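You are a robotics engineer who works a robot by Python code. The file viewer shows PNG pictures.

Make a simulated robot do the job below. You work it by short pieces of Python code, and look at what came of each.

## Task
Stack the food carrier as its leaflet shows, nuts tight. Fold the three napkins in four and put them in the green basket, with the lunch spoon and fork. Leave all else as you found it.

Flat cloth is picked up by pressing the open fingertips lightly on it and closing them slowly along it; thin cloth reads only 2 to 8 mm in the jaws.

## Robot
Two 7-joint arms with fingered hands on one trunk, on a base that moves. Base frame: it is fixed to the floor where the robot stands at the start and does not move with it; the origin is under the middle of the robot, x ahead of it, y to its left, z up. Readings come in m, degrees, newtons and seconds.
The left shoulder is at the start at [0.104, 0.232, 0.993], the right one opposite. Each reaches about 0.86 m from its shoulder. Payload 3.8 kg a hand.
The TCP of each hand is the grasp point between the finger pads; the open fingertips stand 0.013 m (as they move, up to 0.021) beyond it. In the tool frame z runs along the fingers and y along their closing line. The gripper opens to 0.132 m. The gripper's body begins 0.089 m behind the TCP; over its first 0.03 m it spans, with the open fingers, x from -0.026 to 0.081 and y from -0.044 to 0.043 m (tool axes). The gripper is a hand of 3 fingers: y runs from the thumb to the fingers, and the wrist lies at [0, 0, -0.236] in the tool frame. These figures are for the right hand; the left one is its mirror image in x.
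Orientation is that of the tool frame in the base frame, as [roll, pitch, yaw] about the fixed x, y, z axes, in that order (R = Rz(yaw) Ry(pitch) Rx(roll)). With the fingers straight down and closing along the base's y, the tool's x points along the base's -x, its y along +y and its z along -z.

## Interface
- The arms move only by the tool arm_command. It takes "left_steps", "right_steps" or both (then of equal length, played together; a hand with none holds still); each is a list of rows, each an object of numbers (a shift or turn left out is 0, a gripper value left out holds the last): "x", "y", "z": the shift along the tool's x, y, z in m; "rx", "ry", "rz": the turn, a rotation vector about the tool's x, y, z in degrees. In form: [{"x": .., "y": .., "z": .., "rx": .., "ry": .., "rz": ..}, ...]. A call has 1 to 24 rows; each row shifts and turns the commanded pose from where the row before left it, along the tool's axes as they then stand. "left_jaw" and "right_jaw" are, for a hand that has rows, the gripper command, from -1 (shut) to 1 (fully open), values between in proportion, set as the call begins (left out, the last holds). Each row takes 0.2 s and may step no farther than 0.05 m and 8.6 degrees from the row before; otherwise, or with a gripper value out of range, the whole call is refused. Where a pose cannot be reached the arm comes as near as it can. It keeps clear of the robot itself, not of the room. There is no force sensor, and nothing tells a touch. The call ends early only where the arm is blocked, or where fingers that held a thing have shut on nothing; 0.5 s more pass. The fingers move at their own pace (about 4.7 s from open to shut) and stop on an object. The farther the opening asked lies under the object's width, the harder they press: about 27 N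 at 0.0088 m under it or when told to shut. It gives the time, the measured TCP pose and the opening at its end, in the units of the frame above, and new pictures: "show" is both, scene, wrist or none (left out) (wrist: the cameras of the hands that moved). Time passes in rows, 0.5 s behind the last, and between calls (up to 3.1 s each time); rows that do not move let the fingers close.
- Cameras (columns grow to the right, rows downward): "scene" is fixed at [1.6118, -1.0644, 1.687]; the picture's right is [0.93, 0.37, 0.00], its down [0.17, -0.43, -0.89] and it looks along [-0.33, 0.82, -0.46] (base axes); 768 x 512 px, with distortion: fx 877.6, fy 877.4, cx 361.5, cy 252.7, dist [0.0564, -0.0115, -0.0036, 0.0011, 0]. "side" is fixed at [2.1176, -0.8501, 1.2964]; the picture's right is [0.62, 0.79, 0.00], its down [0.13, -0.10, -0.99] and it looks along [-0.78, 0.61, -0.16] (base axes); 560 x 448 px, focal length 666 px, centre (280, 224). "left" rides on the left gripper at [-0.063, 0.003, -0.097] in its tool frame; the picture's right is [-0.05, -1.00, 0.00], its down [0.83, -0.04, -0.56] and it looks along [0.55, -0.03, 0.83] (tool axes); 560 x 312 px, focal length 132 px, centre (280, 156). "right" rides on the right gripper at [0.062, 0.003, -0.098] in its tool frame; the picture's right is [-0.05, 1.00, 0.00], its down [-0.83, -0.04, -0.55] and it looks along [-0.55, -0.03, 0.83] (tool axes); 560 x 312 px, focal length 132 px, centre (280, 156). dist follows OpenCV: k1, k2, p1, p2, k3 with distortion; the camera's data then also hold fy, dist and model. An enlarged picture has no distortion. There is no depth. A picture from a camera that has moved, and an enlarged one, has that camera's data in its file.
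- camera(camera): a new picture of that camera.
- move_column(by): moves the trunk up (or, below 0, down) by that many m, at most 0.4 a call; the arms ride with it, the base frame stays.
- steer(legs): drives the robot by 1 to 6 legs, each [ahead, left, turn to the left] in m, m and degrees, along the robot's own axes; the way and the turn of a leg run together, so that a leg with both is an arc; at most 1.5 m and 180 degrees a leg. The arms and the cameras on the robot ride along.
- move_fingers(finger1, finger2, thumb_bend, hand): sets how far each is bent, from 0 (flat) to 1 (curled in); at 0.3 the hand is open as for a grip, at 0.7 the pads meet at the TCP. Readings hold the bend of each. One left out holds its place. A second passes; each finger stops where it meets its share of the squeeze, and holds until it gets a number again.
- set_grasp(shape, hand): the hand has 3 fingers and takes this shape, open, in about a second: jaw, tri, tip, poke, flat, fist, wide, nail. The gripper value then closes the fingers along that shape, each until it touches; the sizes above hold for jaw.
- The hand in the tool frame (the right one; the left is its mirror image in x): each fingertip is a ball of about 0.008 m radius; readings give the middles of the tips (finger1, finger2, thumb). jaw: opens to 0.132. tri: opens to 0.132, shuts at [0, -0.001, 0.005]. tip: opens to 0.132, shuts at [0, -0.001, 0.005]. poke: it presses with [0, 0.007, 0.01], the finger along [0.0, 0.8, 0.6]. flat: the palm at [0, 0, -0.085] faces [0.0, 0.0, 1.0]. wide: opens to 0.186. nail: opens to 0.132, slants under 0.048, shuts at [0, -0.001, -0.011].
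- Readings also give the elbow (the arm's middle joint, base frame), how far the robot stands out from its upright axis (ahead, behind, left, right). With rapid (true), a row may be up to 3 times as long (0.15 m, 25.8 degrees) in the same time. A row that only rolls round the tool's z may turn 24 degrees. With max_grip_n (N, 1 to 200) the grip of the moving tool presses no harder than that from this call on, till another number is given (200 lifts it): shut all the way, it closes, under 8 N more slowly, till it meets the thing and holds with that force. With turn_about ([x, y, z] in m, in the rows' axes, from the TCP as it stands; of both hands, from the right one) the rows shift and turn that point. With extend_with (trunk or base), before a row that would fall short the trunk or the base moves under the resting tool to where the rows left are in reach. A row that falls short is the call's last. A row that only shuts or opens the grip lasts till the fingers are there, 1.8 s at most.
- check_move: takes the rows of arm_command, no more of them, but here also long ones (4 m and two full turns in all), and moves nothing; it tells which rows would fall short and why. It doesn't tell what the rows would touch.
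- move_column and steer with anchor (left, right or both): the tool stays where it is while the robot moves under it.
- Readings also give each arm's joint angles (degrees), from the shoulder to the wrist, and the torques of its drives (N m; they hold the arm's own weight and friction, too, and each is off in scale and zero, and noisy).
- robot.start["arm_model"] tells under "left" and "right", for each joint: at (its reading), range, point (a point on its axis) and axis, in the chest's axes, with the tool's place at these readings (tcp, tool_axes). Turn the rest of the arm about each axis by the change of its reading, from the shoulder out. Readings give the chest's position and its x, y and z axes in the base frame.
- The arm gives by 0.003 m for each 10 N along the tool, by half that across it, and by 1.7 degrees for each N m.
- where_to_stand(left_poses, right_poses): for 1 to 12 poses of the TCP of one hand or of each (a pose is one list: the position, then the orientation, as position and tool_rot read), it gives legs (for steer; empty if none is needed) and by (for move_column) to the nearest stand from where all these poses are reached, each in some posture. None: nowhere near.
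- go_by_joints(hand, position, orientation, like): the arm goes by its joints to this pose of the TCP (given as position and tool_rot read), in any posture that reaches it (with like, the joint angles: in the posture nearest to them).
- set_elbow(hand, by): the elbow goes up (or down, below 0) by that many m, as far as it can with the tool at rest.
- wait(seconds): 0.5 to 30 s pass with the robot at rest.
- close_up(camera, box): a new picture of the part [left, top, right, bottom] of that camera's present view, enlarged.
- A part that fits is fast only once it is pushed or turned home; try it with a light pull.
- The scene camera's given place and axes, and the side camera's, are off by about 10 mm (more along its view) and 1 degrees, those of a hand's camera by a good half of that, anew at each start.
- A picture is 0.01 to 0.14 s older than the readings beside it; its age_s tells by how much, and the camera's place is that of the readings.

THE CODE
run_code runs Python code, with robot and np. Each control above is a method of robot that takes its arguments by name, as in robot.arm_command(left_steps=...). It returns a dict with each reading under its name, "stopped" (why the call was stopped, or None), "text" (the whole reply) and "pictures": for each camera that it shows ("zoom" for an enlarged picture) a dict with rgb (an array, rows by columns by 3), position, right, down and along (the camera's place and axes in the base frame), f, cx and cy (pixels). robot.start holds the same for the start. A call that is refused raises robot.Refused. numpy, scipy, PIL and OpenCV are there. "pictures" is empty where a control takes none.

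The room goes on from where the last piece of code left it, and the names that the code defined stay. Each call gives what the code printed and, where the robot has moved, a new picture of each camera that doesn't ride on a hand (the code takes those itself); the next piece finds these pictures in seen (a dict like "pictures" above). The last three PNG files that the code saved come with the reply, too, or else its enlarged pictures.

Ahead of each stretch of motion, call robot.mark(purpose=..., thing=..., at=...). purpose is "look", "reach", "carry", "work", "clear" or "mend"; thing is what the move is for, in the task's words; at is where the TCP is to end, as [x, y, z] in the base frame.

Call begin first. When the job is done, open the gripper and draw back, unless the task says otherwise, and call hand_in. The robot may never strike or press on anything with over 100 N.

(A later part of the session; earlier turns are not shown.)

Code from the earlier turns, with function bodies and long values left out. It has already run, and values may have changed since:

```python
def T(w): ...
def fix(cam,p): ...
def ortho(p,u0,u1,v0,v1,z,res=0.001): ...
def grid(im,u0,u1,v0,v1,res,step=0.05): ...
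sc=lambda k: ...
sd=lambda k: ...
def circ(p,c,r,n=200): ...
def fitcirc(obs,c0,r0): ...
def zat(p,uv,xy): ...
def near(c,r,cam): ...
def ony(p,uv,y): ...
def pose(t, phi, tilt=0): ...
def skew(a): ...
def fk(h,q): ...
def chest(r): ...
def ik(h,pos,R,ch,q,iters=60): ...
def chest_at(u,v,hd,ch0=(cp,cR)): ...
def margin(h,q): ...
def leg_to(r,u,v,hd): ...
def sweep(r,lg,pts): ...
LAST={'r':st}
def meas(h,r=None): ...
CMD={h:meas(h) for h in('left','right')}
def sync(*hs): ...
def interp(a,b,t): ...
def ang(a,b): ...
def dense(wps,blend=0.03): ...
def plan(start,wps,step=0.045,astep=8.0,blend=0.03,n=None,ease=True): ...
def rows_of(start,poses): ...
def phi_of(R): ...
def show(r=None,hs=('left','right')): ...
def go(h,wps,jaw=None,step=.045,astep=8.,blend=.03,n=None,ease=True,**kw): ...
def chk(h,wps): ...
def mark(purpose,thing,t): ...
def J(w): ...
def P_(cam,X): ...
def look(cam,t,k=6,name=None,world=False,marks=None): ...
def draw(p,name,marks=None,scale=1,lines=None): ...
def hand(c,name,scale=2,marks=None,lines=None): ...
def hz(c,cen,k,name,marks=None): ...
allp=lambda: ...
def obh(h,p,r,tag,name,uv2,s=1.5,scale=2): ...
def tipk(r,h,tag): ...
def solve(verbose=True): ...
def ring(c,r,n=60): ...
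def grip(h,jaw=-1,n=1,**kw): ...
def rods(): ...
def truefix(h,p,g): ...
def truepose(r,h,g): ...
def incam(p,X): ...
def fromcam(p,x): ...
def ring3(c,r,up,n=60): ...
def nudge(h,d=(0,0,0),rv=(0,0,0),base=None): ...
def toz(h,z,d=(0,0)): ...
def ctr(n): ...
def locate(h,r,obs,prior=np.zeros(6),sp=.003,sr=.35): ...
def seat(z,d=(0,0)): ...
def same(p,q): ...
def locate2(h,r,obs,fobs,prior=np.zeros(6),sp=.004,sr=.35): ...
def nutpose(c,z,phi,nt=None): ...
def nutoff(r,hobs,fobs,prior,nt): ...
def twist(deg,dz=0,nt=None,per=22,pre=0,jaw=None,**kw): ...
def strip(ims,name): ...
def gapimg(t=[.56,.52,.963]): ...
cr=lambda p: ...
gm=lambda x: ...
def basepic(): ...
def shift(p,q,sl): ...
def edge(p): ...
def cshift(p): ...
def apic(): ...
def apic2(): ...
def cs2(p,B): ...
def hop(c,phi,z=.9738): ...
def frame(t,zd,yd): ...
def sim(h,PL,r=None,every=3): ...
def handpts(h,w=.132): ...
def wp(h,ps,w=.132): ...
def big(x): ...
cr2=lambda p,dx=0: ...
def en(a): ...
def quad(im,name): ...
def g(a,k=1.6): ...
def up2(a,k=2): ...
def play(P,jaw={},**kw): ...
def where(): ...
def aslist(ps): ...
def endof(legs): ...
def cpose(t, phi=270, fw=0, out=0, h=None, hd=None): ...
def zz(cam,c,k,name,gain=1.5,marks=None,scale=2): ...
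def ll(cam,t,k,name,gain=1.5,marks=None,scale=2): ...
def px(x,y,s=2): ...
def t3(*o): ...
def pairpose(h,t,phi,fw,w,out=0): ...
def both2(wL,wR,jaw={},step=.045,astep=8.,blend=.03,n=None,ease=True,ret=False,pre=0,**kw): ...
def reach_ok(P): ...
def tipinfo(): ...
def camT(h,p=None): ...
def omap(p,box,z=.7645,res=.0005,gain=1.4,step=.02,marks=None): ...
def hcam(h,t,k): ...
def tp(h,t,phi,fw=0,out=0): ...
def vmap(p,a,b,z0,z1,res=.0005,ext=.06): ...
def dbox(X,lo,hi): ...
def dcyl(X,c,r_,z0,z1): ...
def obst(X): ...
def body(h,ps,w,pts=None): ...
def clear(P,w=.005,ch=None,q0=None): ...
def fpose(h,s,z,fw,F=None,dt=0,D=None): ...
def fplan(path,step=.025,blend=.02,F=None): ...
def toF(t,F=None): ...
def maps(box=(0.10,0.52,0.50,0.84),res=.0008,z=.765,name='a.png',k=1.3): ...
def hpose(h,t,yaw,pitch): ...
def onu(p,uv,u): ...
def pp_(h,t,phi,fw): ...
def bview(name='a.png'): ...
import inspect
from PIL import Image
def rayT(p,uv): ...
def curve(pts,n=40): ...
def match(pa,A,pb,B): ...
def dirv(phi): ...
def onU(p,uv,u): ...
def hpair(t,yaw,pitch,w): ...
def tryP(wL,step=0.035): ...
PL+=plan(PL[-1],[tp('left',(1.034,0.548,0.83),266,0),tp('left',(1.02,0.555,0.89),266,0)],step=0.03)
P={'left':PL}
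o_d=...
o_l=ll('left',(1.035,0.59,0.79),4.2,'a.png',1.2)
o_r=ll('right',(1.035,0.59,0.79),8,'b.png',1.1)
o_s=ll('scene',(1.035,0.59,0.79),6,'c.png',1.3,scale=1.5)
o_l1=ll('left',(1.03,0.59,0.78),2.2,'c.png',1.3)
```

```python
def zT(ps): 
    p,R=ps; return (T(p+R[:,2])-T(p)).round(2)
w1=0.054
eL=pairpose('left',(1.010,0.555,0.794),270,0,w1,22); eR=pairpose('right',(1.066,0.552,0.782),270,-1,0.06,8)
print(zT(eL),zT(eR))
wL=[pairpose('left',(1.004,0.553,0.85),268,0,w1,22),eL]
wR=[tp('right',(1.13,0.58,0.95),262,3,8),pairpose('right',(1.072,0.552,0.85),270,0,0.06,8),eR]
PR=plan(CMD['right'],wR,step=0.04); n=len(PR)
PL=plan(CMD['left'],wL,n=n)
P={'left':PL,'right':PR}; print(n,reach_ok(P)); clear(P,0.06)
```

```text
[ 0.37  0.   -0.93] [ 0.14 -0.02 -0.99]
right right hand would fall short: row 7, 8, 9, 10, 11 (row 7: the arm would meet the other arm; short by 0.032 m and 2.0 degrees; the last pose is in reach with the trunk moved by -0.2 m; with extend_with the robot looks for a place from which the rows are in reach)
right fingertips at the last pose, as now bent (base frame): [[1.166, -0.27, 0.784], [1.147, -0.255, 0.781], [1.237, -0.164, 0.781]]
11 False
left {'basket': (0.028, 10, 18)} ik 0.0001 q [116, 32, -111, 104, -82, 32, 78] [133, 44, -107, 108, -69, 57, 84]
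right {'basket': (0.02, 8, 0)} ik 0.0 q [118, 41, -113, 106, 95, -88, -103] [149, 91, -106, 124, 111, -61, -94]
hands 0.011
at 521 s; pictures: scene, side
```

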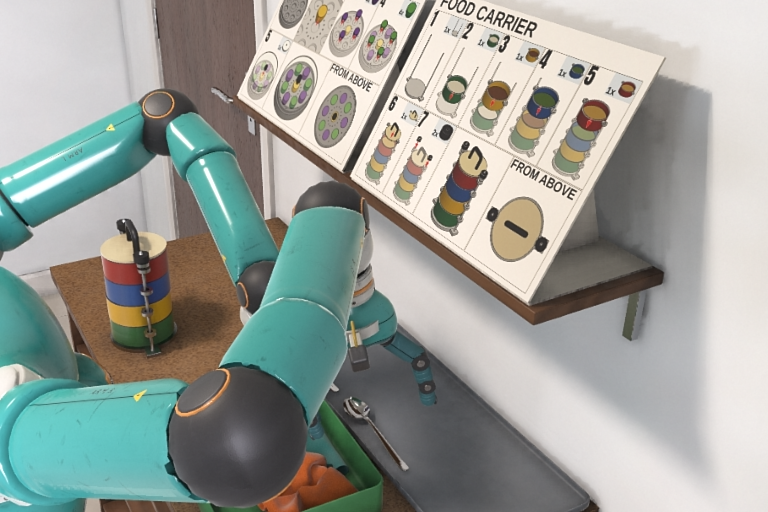

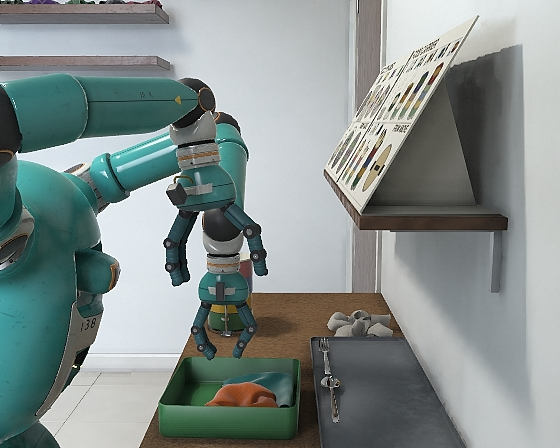

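```python
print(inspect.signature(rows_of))
def reach2(P):
    a={h+'_steps':rows_of(CMD[h],P[h]) for h in P}
    t=robot.check_move(**a)['text']; 
    ok=t.startswith('every row')
    if not ok: print(t[:600])
    return ok
eR=pairpose('right',(1.066,0.552,0.782),270,-1,0.06,-9)
wR=[tp('right',(1.14,0.58,0.95),262,3,-9),pairpose('right',(1.072,0.552,0.85),270,0,0.06,-9),eR]
PR=plan(CMD['right'],wR,step=0.04); n=len(PR)
PL=plan(CMD['left'],wL[:1],n=5); PL+=plan(PL[-1],wL[1:],n=n-5)
P={'left':PL,'right':PR}; print(zT(eR),n,reach2(P)); clear(P,0.06)
```

```text
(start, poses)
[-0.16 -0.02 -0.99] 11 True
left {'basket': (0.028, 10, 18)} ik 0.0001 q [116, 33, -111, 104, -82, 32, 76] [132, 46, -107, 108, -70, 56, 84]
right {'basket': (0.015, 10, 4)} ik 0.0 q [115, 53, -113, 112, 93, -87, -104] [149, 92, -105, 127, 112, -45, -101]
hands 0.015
at 521 s; pictures: scene, side
```

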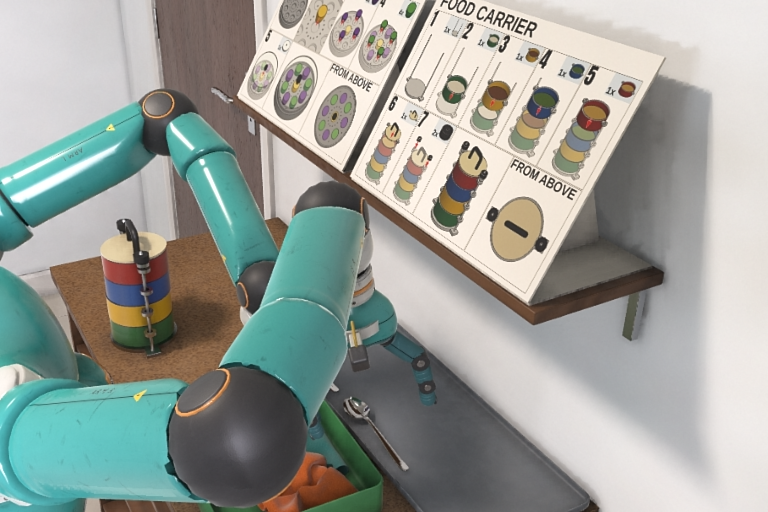

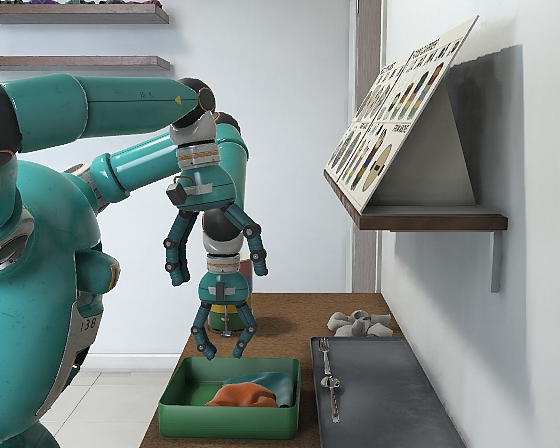

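```python
wL=[pairpose('left',(1.004,0.553,0.85),268,0,w1,22),pairpose('left',(1.012,0.555,0.795),270,0,w1,22)]
PL=plan(CMD['left'],wL[:1],n=5); PL+=plan(PL[-1],wL[1:],n=n-5)
P={'left':PL,'right':PR}
mark('work','orange napkin',(1.066,0.59,0.787))
if reach2(P):
    play(P,{'left':J(w1),'right':J(0.06)}); tipinfo()
    o_l=ll('left',(1.02,0.59,0.785),1.8,'a.png',1.2)
    o_r=ll('right',(1.05,0.59,0.785),1.8,'b.png',1.2)
```

```text
t 523.3 stopped None
  left T [1.0068 0.5959 0.7979] phi 269.9 z [ 0.375 -0.001 -0.927] w 0.054 err [ 0.0006 -0.0001 -0.0002] 0.1 q [ 117.   40. -112.  104.  -82.   32.   81.] elb [0.68  0.543 1.19 ]
  right T [1.0644 0.5887 0.7868] phi 270.2 z [-0.155 -0.019 -0.988] w 0.0591 err [ 0.0006 -0.0004  0.0001] 0.2 q [ 115.   53. -113.  112.   93.  -46. -101.] elb [1.335 0.527 1.194]
left [[1.001, 0.5546, 0.7902], [1.0235, 0.5556, 0.7995], [1.0119, 0.6262, 0.7961]] [16.19, 3.29, 6.38, -0.81, 0.23, -0.11, 0.08] [0.54, 0.54, 0.54]
right [[1.0782, 0.551, 0.7803], [1.0551, 0.5523, 0.7842], [1.066, 0.6287, 0.7815]] [17.71, 3.12, 4.88, -0.85, 0.02, 0.25, -0.06] [0.52, 0.52, 0.52]
at 524 s; pictures: scene, side, a.png, b.png
```

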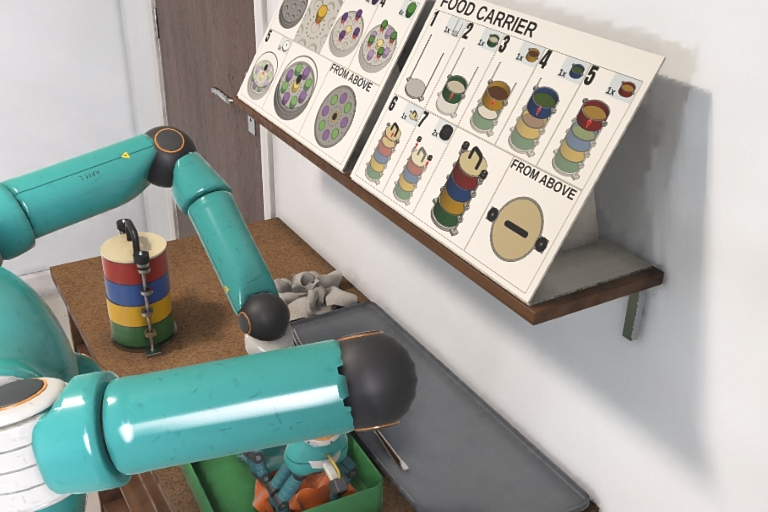

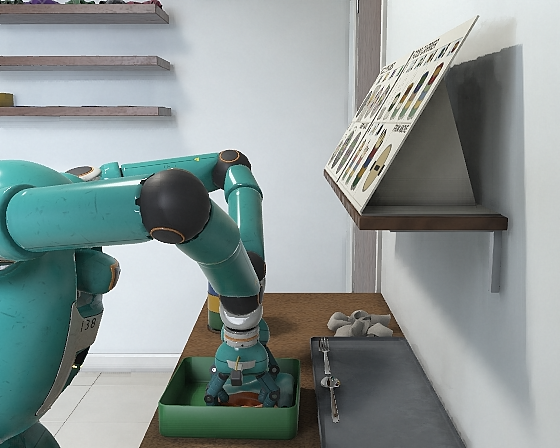

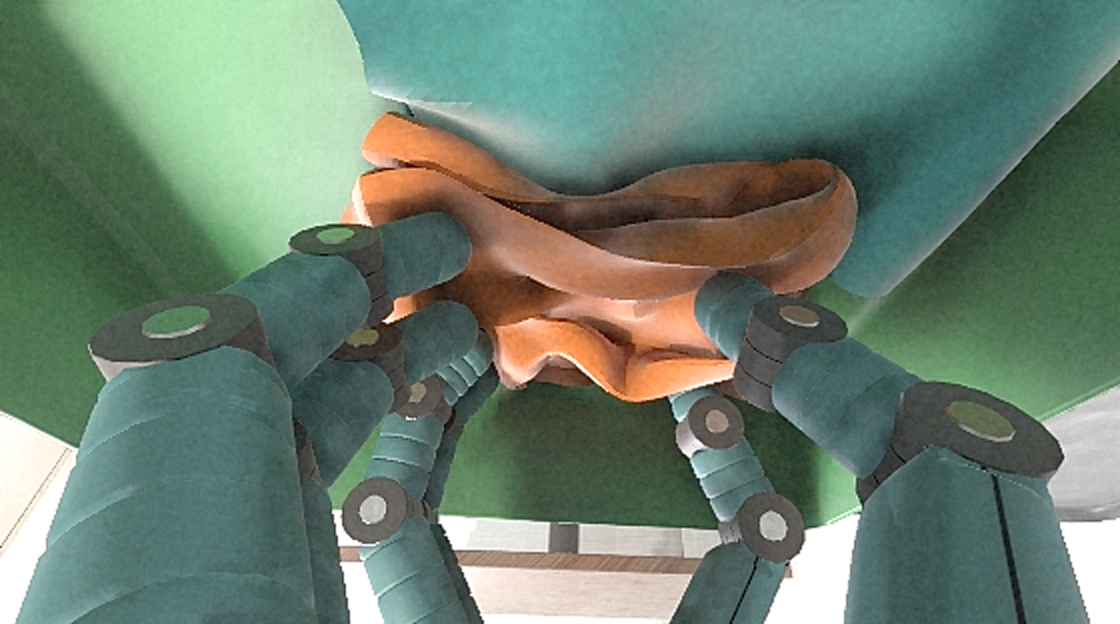

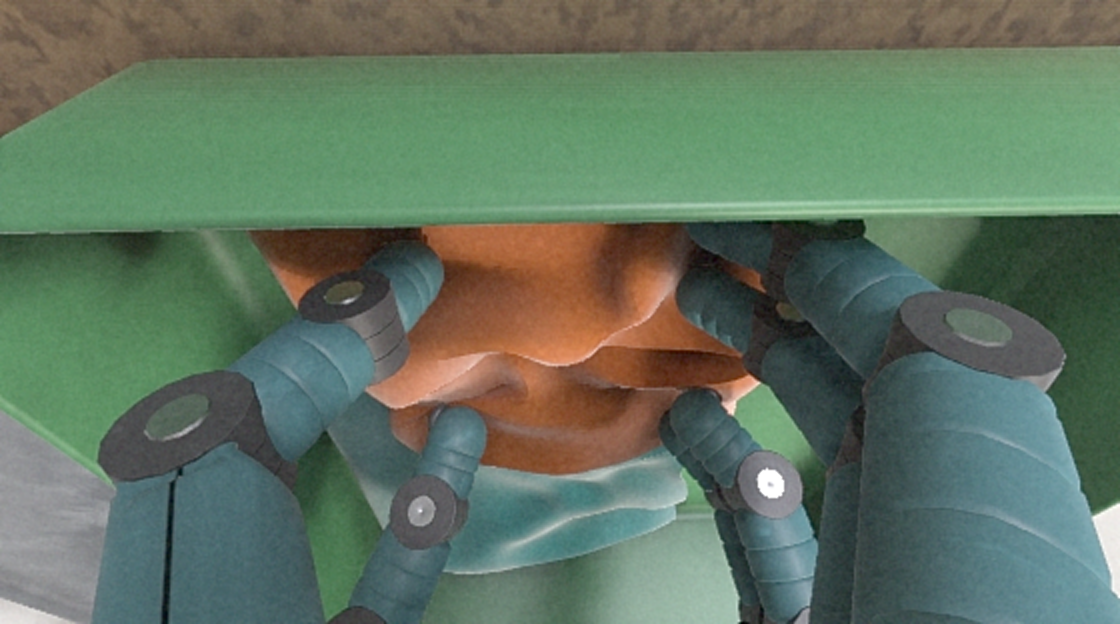

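```python
PL=plan(CMD['left'],[pairpose('left',(1.008,0.555,0.7915),270,-1,w1,18),pairpose('left',(0.980,0.555,0.792),270,-1,w1,10)],n=6,blend=0.002)
P={'left':PL}
mark('work','orange napkin',(0.98,0.59,0.797))
if reach2(P):
    play(P); tipinfo()
    o_l=ll('left',(1.02,0.59,0.785),1.8,'a.png',1.2)
    o_r=ll('right',(1.03,0.59,0.785),2.2,'b.png',1.2)
```

```text
t 525.3 stopped None
  left T [0.9759 0.5956 0.7944] phi 270.0 z [ 0.175 -0.017 -0.984] w 0.0543 err [ 0.0008 -0.0005 -0.0004] 0.1 q [ 120.   37. -114.  102.  -79.   43.   82.] elb [0.7   0.543 1.204]
left [[0.9686, 0.5542, 0.7895], [0.9925, 0.5553, 0.7939], [0.9803, 0.6258, 0.7918]] [16.55, 3.81, 6.09, -1.34, 0.22, 0.14, 0.07] [0.54, 0.54, 0.54]
right [[1.0779, 0.551, 0.7801], [1.0549, 0.5524, 0.784], [1.0659, 0.6288, 0.7815]] [17.84, 3.56, 5.56, -0.34, 0.09, 0.22, -0.1] [0.52, 0.52, 0.52]
at 525 s; pictures: scene, side, a.png, b.png
```

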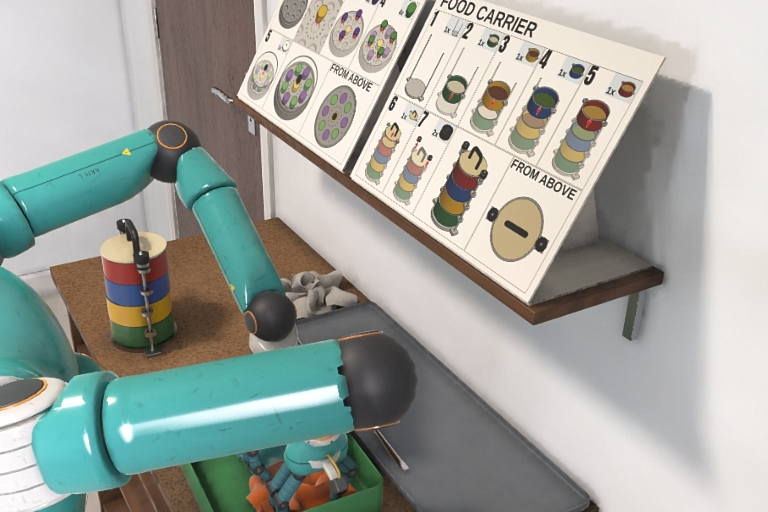

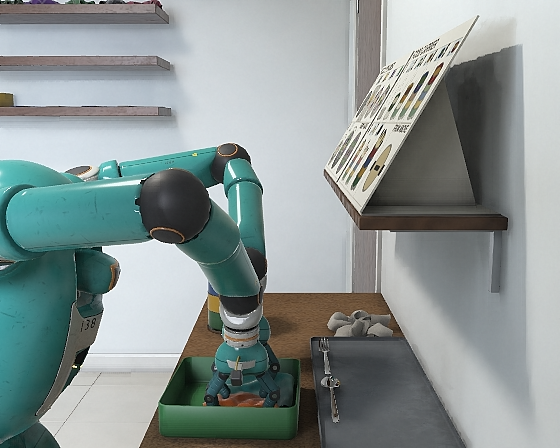

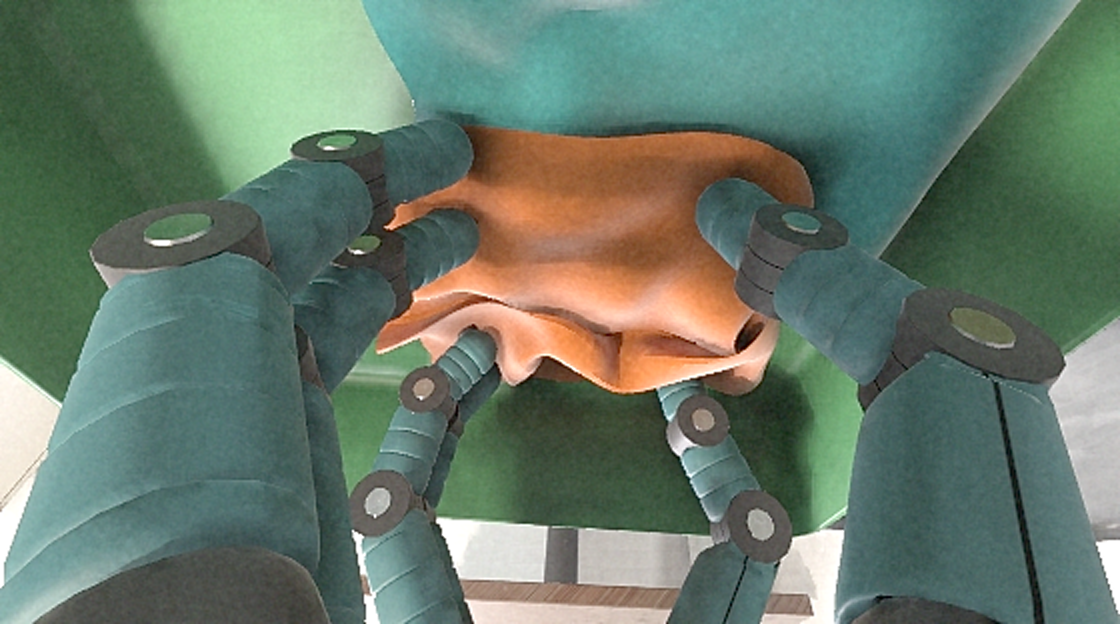

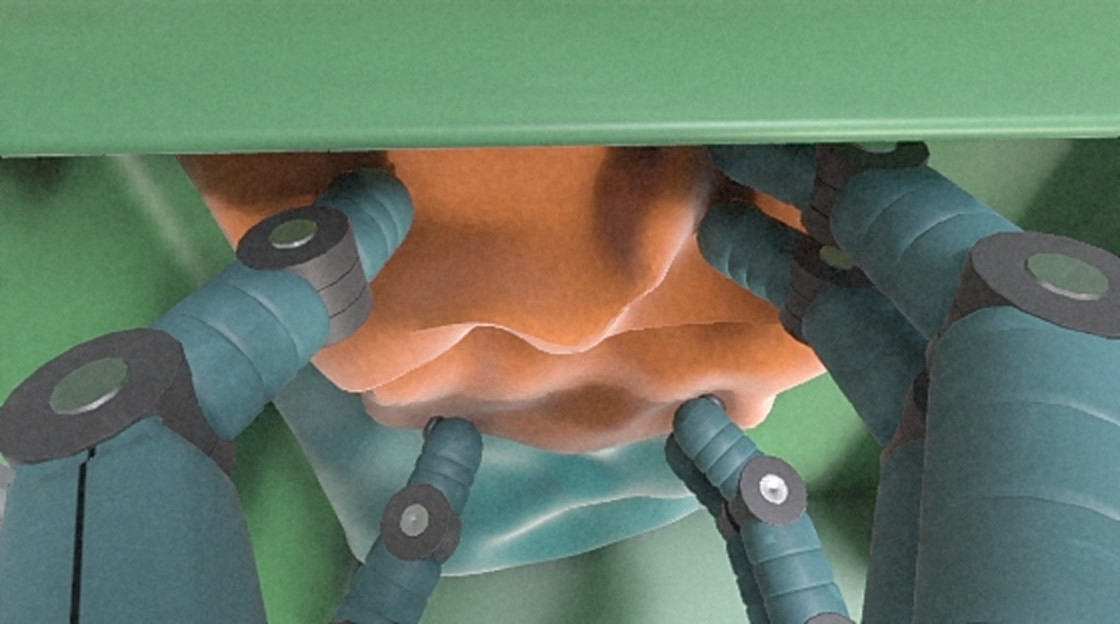

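```python
mark('clear','orange napkin',(1.10,0.59,0.94))
wL=[pairpose('left',(0.978,0.555,0.83),270,0,w1,10),tp('left',(0.945,0.60,0.94),270,4,4)]
wR=[pairpose('right',(1.068,0.552,0.83),270,0,0.06,-9),tp('right',(1.10,0.59,0.94),266,3,-4)]
P=both2(wL,wR,ret=True,step=0.035)
if reach2(P):
    play(P)
    o_l=ll('left',(1.02,0.59,0.785),3,'a.png',1.2)
    o_r=ll('right',(1.02,0.59,0.785),3,'b.png',1.2)
    o_d=ll('side',(1.03,0.60,0.81),4.2,'c.png',1.4)
```

```text
t 527.0 stopped None
  left T [0.9418 0.6054 0.9379] phi 269.9 z [ 0.068  0.068 -0.995] w 0.0543 err [ 0.0008 -0.0006 -0.0006] 0.2 q [ 136.   47. -109.  109.  -69.   58.   78.] elb [0.669 0.503 1.3  ]
  right T [1.0974 0.5884 0.9402] phi 265.9 z [-0.066  0.055 -0.996] w 0.0591 err [ 0.0004 -0.0006 -0.0002] 0.1 q [ 133.   65. -108.  121.  106.  -62. -101.] elb [1.372 0.473 1.286]
at 527 s; pictures: scene, side, a.png, b.png, c.png
```

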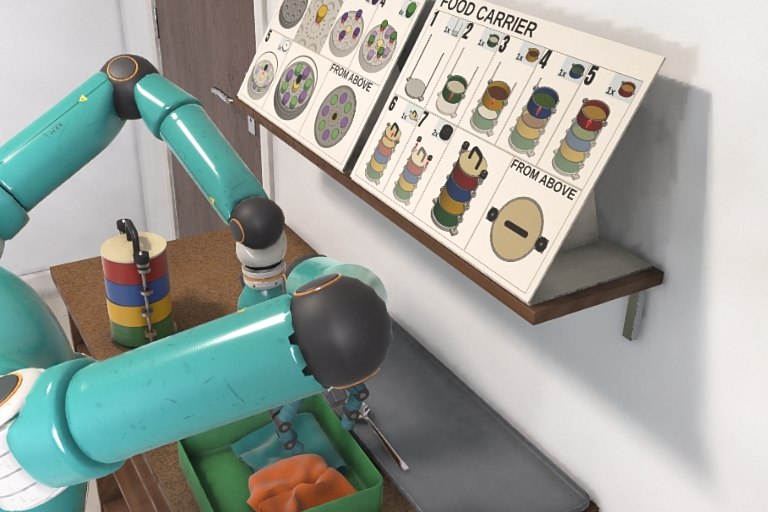

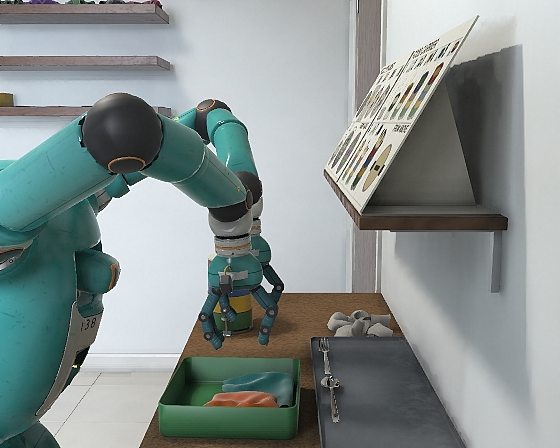

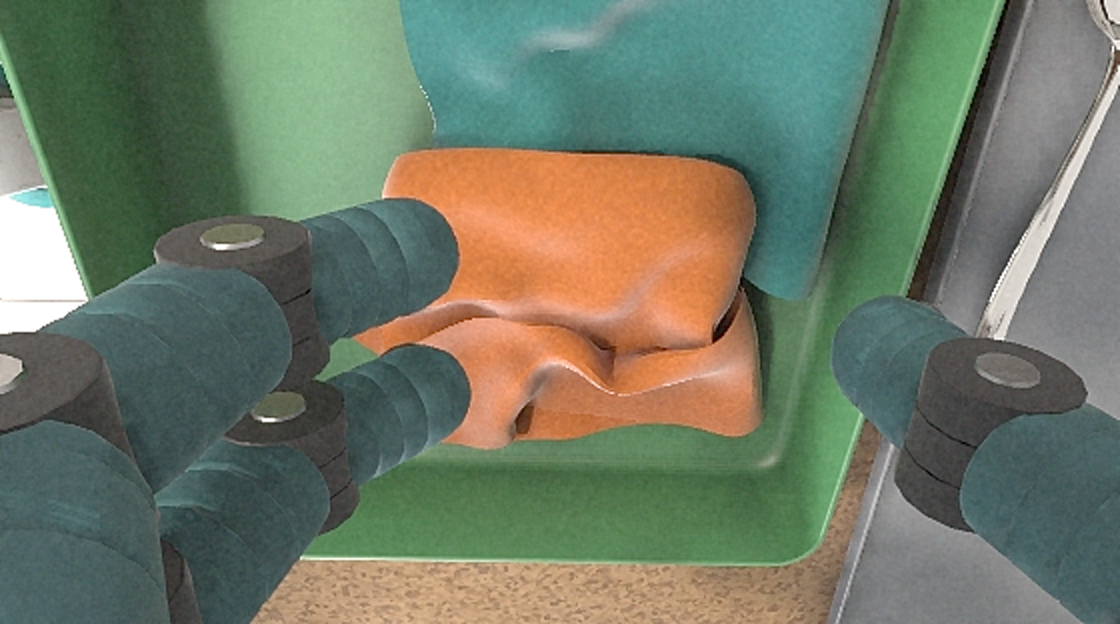

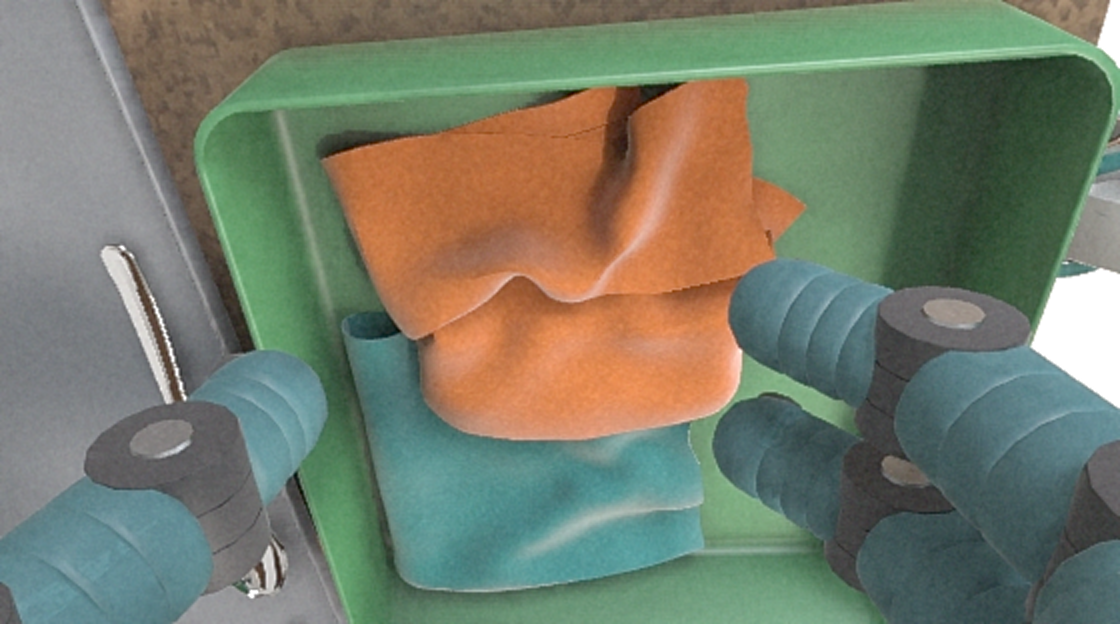

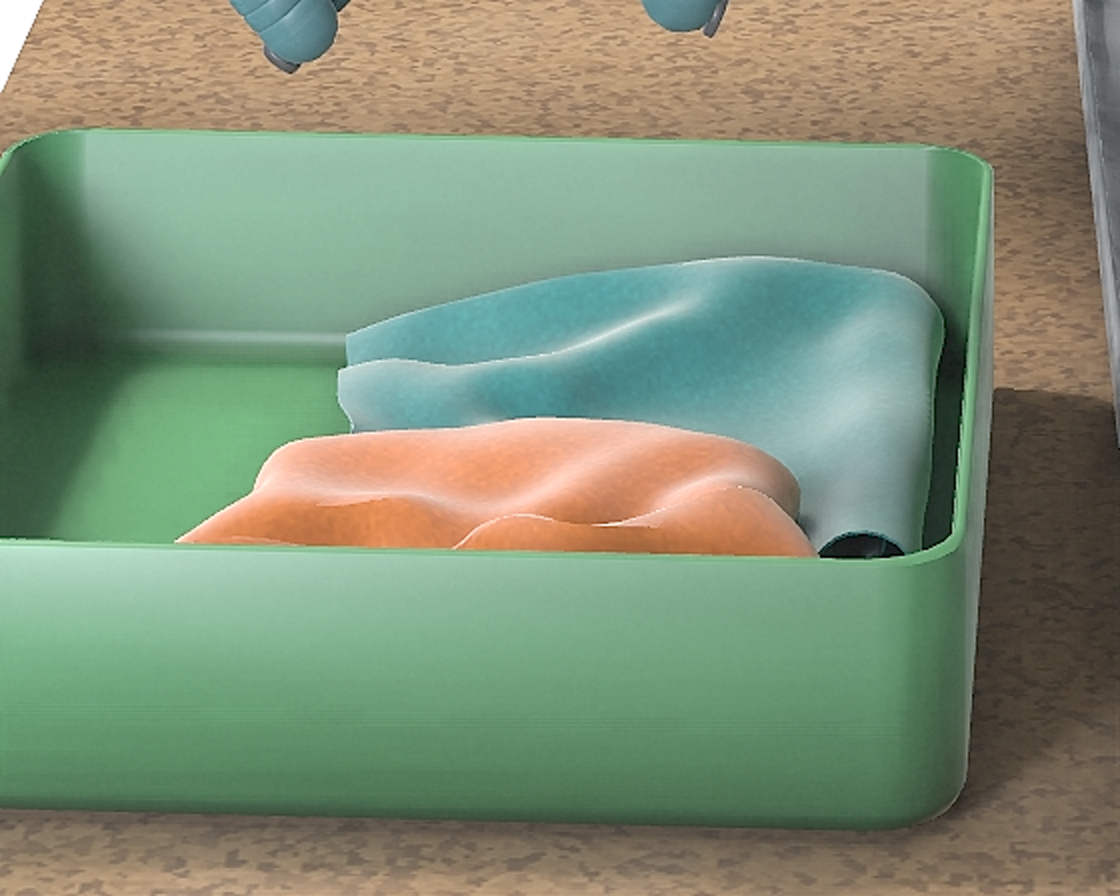

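```python
Image.fromarray(np.concatenate([np.array(omap(o_l,(0.86,1.13,0.48,0.71),z=0.785,res=0.0005,gain=1.2)),np.array(omap(o_r,(0.86,1.13,0.48,0.71),z=0.785,res=0.0005,gain=1.1))],1)).save('a.png')
o_s=ll('scene',(1.02,0.59,0.785),5,'b.png',1.3,scale=1.5)
w_s=ll('scene',(0.51,0.86,0.78),7,'c.png',1.15)
```

```text
at 527 s; pictures: a.png, b.png, c.png
```

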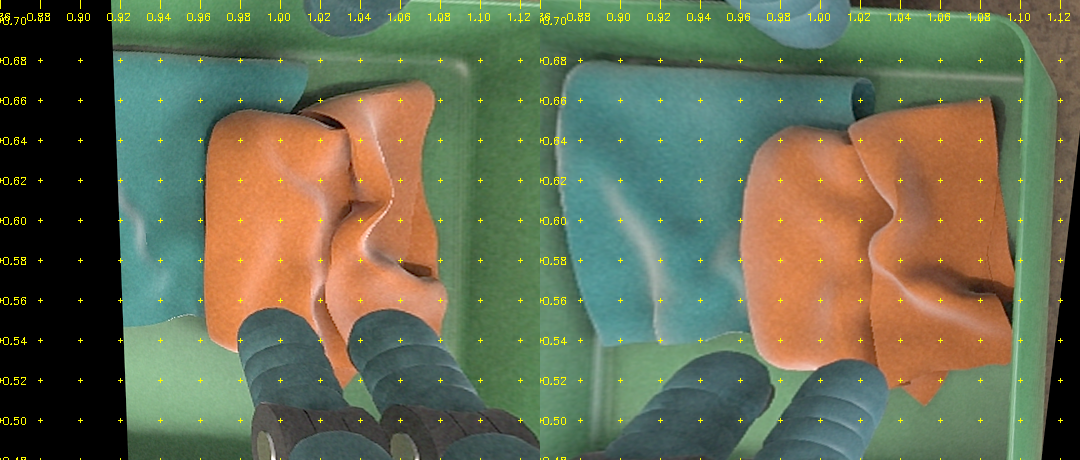

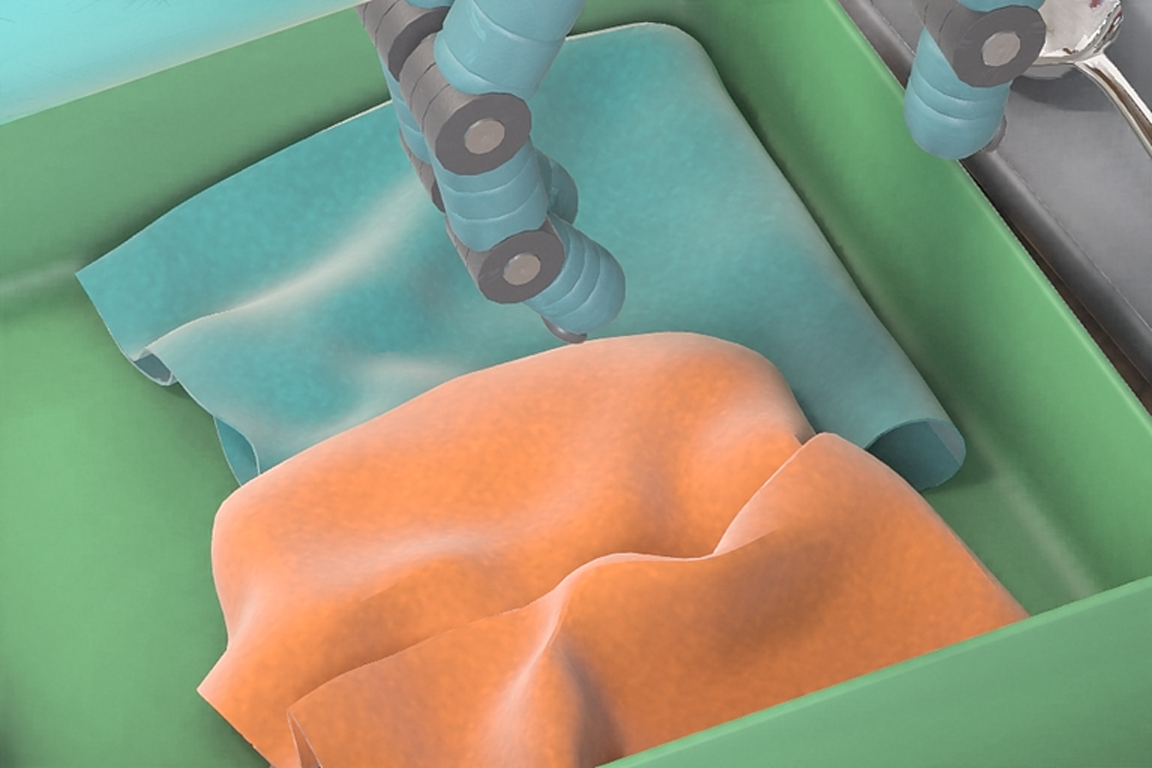

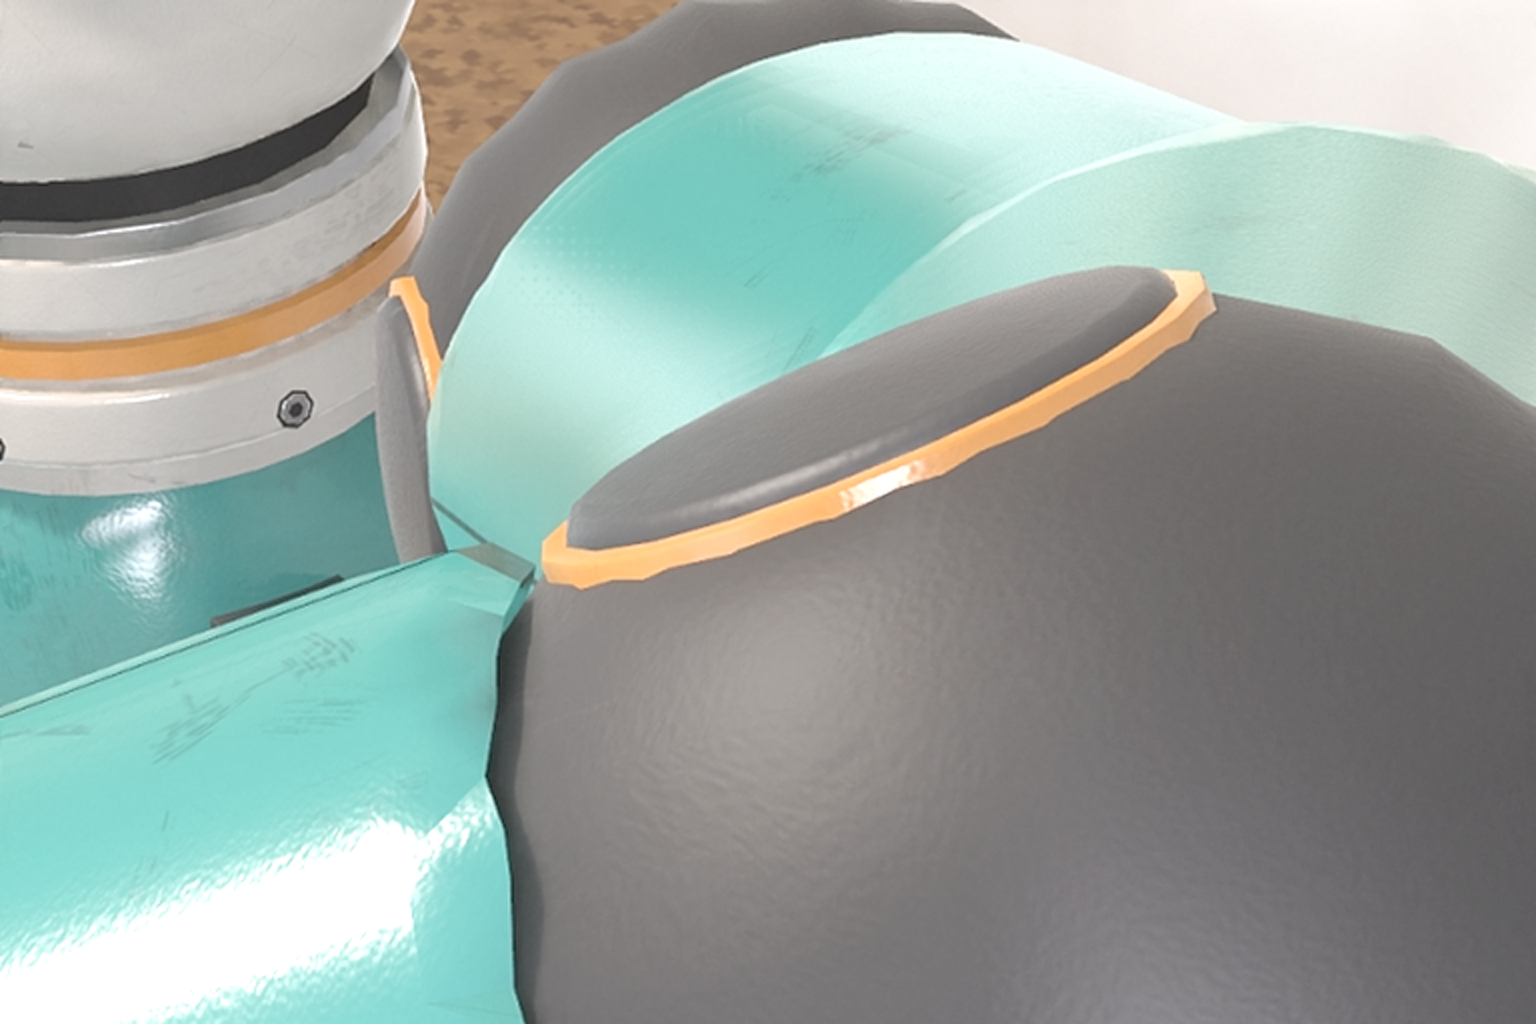

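```python
mark('reach','white napkin',(0.51,0.62,1.09))
P=both2([tp('left',(0.885,0.625,1.09),270,10)],[tp('right',(1.07,0.625,1.09),270,10)],ret=True,step=0.045)
clear(P,0.08)
if reach2(P):
    play(P,{'left':J(0.08),'right':J(0.08)})
    if LAST['ok']:
        r=robot.steer(legs=[leg_to(LAST['r'],0.515,.158,90)]);LAST['r']=r;sync()
        print(r['stopped'],where()); show()
        w_s=ll('scene',(0.51,0.86,0.78),7,'a.png',1.15)
        w_l=ll('left',(0.51,0.86,0.78),5,'b.png',1.3)
        w_r=ll('right',(0.51,0.86,0.78),5,'c.png',1.3)
```

```text
left {} ik 0.0 q [138, 49, -109, 105, -68, 60, 67] [149, 59, -105, 110, -61, 76, 77]
right {} ik 0.0 q [135, 61, -107, 107, 107, -79, -109] [146, 65, -100, 120, 117, -64, -102]
hands 0.101
t 528.5 stopped None
  left T [0.8819 0.631  1.0891] phi 270.0 z [-0.002  0.174 -0.985] w 0.078 err [0.0009 0.     0.0006] 0.1 q [ 149.   59. -105.  104.  -61.   76.   67.] elb [0.622 0.445 1.354]
  right T [1.0675 0.6242 1.0906] phi 270.1 z [-0.004  0.17  -0.985] w 0.0788 err [0.0005 0.0002 0.0002] 0.3 q [ 146.   61. -100.  107.  116.  -80. -110.] elb [1.338 0.454 1.342]
None (np.float64(0.5124510629239839), np.float64(0.1587411355259851), 89.4)
t 532.9 stopped None
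  left T [0.4271 0.6308 1.0889] phi 268.9 z [ 0.002  0.175 -0.985] w 0.078 err [0. 0. 0.] 0.0 q [ 149.   59. -105.  105.  -61.   76.   67.] elb [0.165 0.451 1.355]
  right T [0.6123 0.6209 1.0907] phi 269.0 z [ 0.001  0.17  -0.985] w 0.0788 err [0. 0. 0.] 0.0 q [ 146.   61. -100.  107.  116.  -80. -110.] elb [0.88  0.447 1.342]
at 533 s; pictures: scene, side, a.png, b.png, c.png
```

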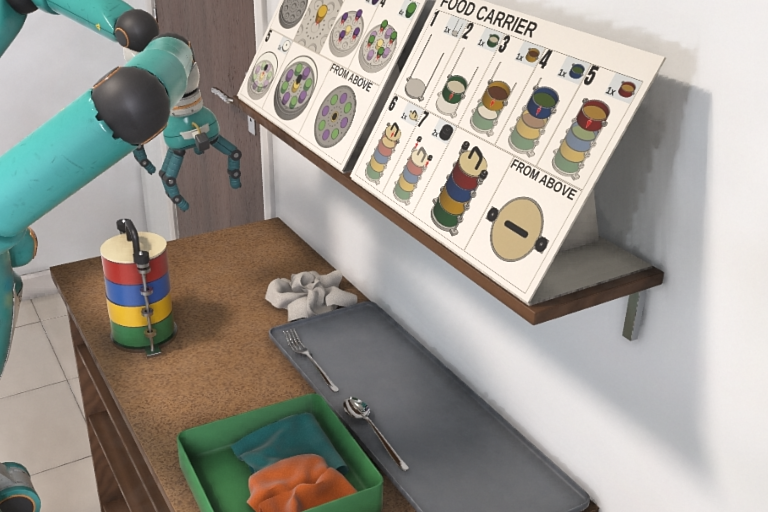

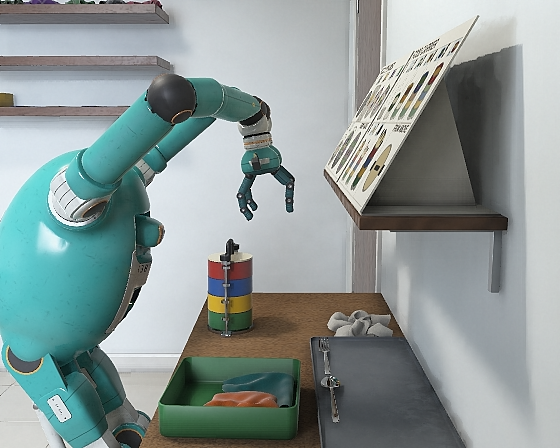

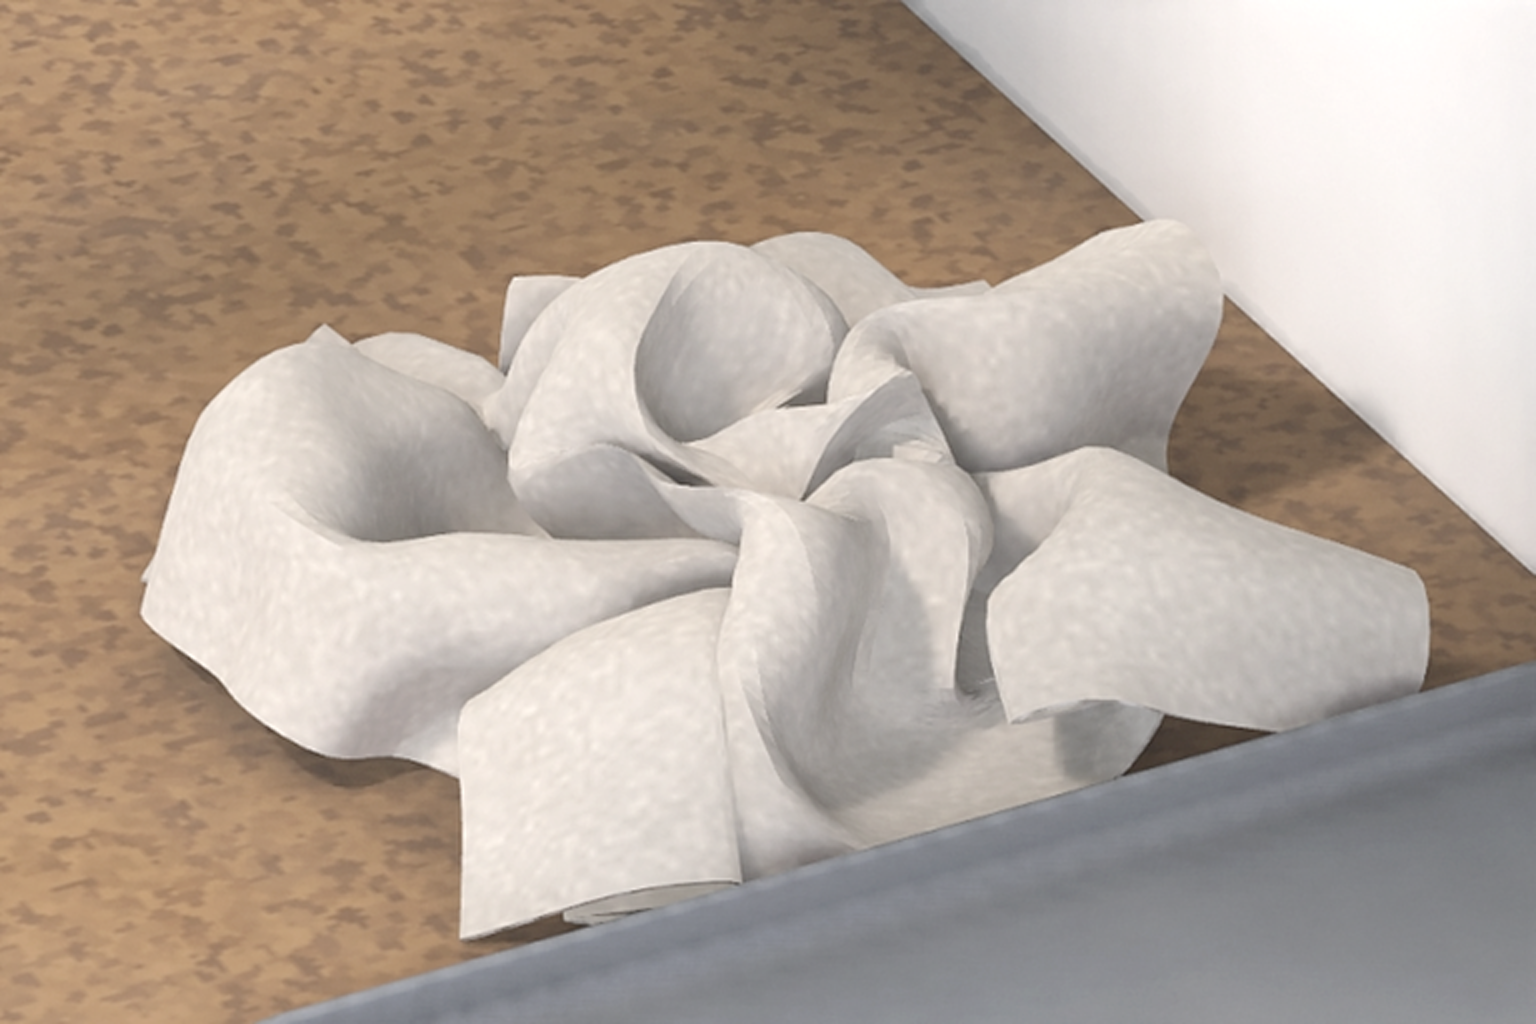

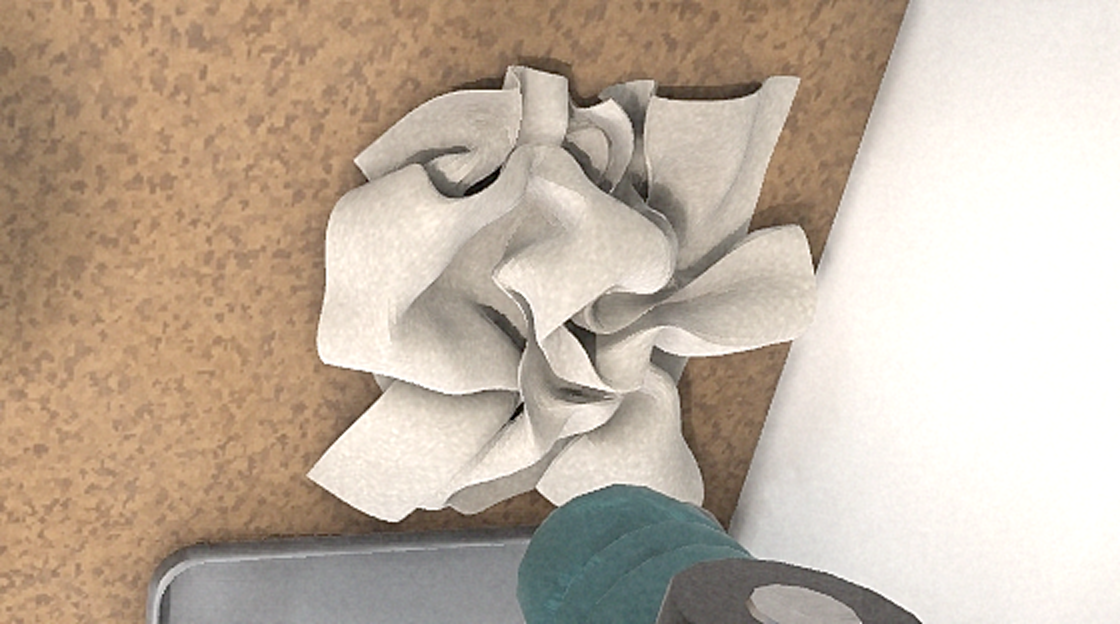

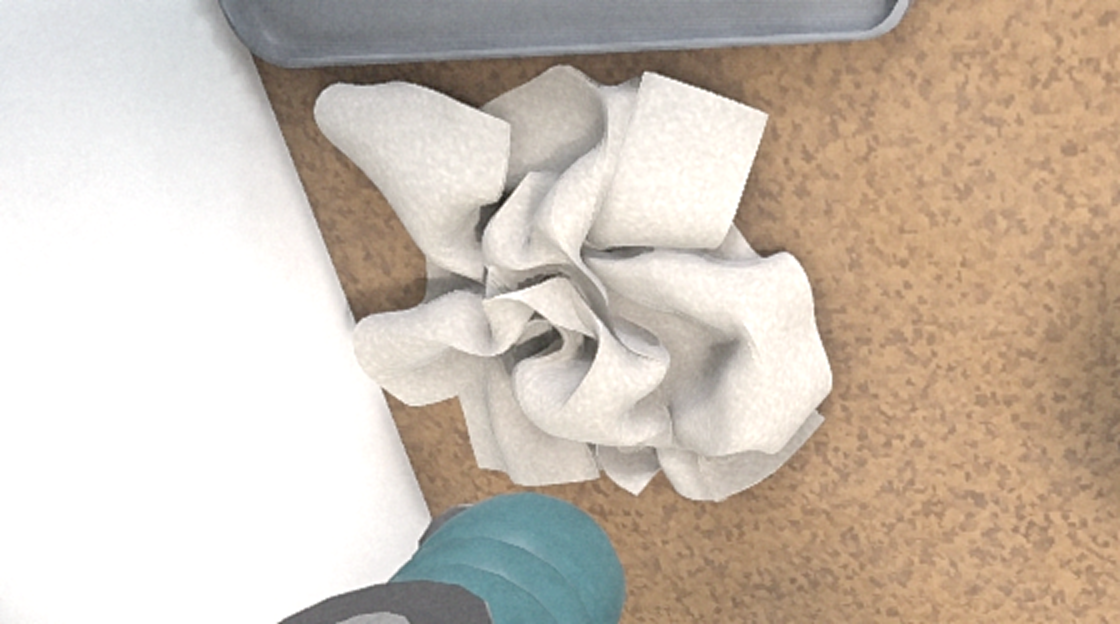

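```python
wL=[tp('left',(0.428,0.69,1.0),270,13),tp('left',(0.44,0.74,0.865),270,17)]
wR=[tp('right',(0.605,0.69,1.0),270,13),tp('right',(0.585,0.74,0.865),270,17)]
P=both2(wL,wR,ret=True,step=0.04); print(len(P['left']),reach2(P)); clear(P,0.08)
```

```text
8 True
left {'carrier': (0.064, 4, 4), 'shelf': (0.069, 3, 19)} ik 0.0 q [126, 43, -116, 91, -86, 51, 68] [148, 58, -106, 104, -63, 74, 74]
right {'shelf': (0.068, 3, 19)} ik 0.0 q [123, 43, -110, 91, 91, -78, -111] [144, 60, -100, 106, 114, -55, -105]
hands 0.069
at 533 s; pictures: scene, side
```

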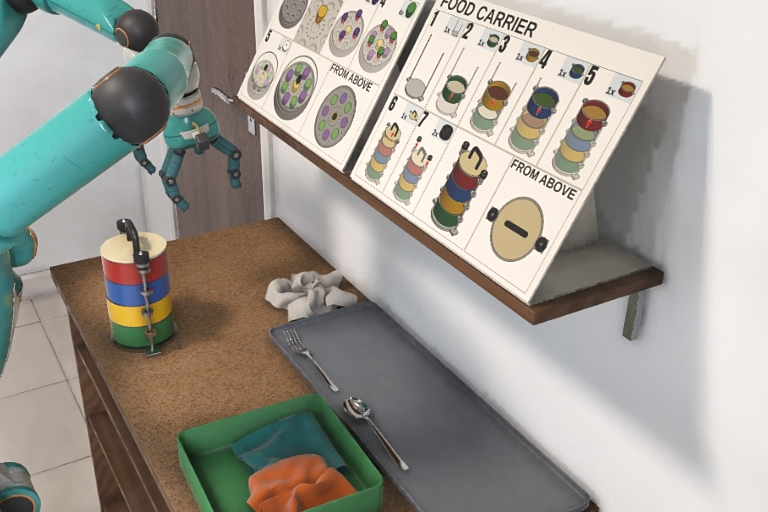

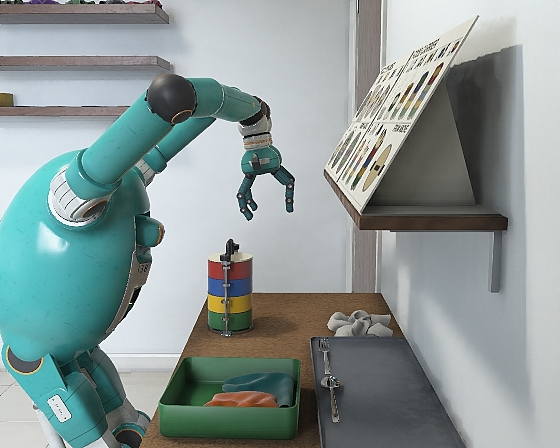

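```python
mark('reach','white napkin',(0.51,0.74,0.865))
play(P)
w_l1=ll('left',(0.465,0.81,0.775),5,'a.png',1.15)
w_r1=ll('right',(0.555,0.80,0.775),5,'b.png',1.1)
w_d=ll('side',(0.51,0.83,0.78),9,'c.png',1.15)
```

```text
t 535.0 stopped None
  left T [0.4366 0.7457 0.863 ] phi 270.0 z [ 0.002  0.292 -0.956] w 0.078 err [ 0.0006 -0.0003 -0.0005] 0.1 q [ 126.   43. -116.   91.  -86.   51.   74.] elb [0.221 0.534 1.24 ]
  right T [0.5822 0.7391 0.8649] phi 269.8 z [ 0.003  0.294 -0.956] w 0.0788 err [ 0.0002  0.0001 -0.0005] 0.2 q [ 123.   42. -110.   91.   90.  -55. -104.] elb [0.81  0.533 1.228]
at 535 s; pictures: scene, side, a.png, b.png, c.png
```

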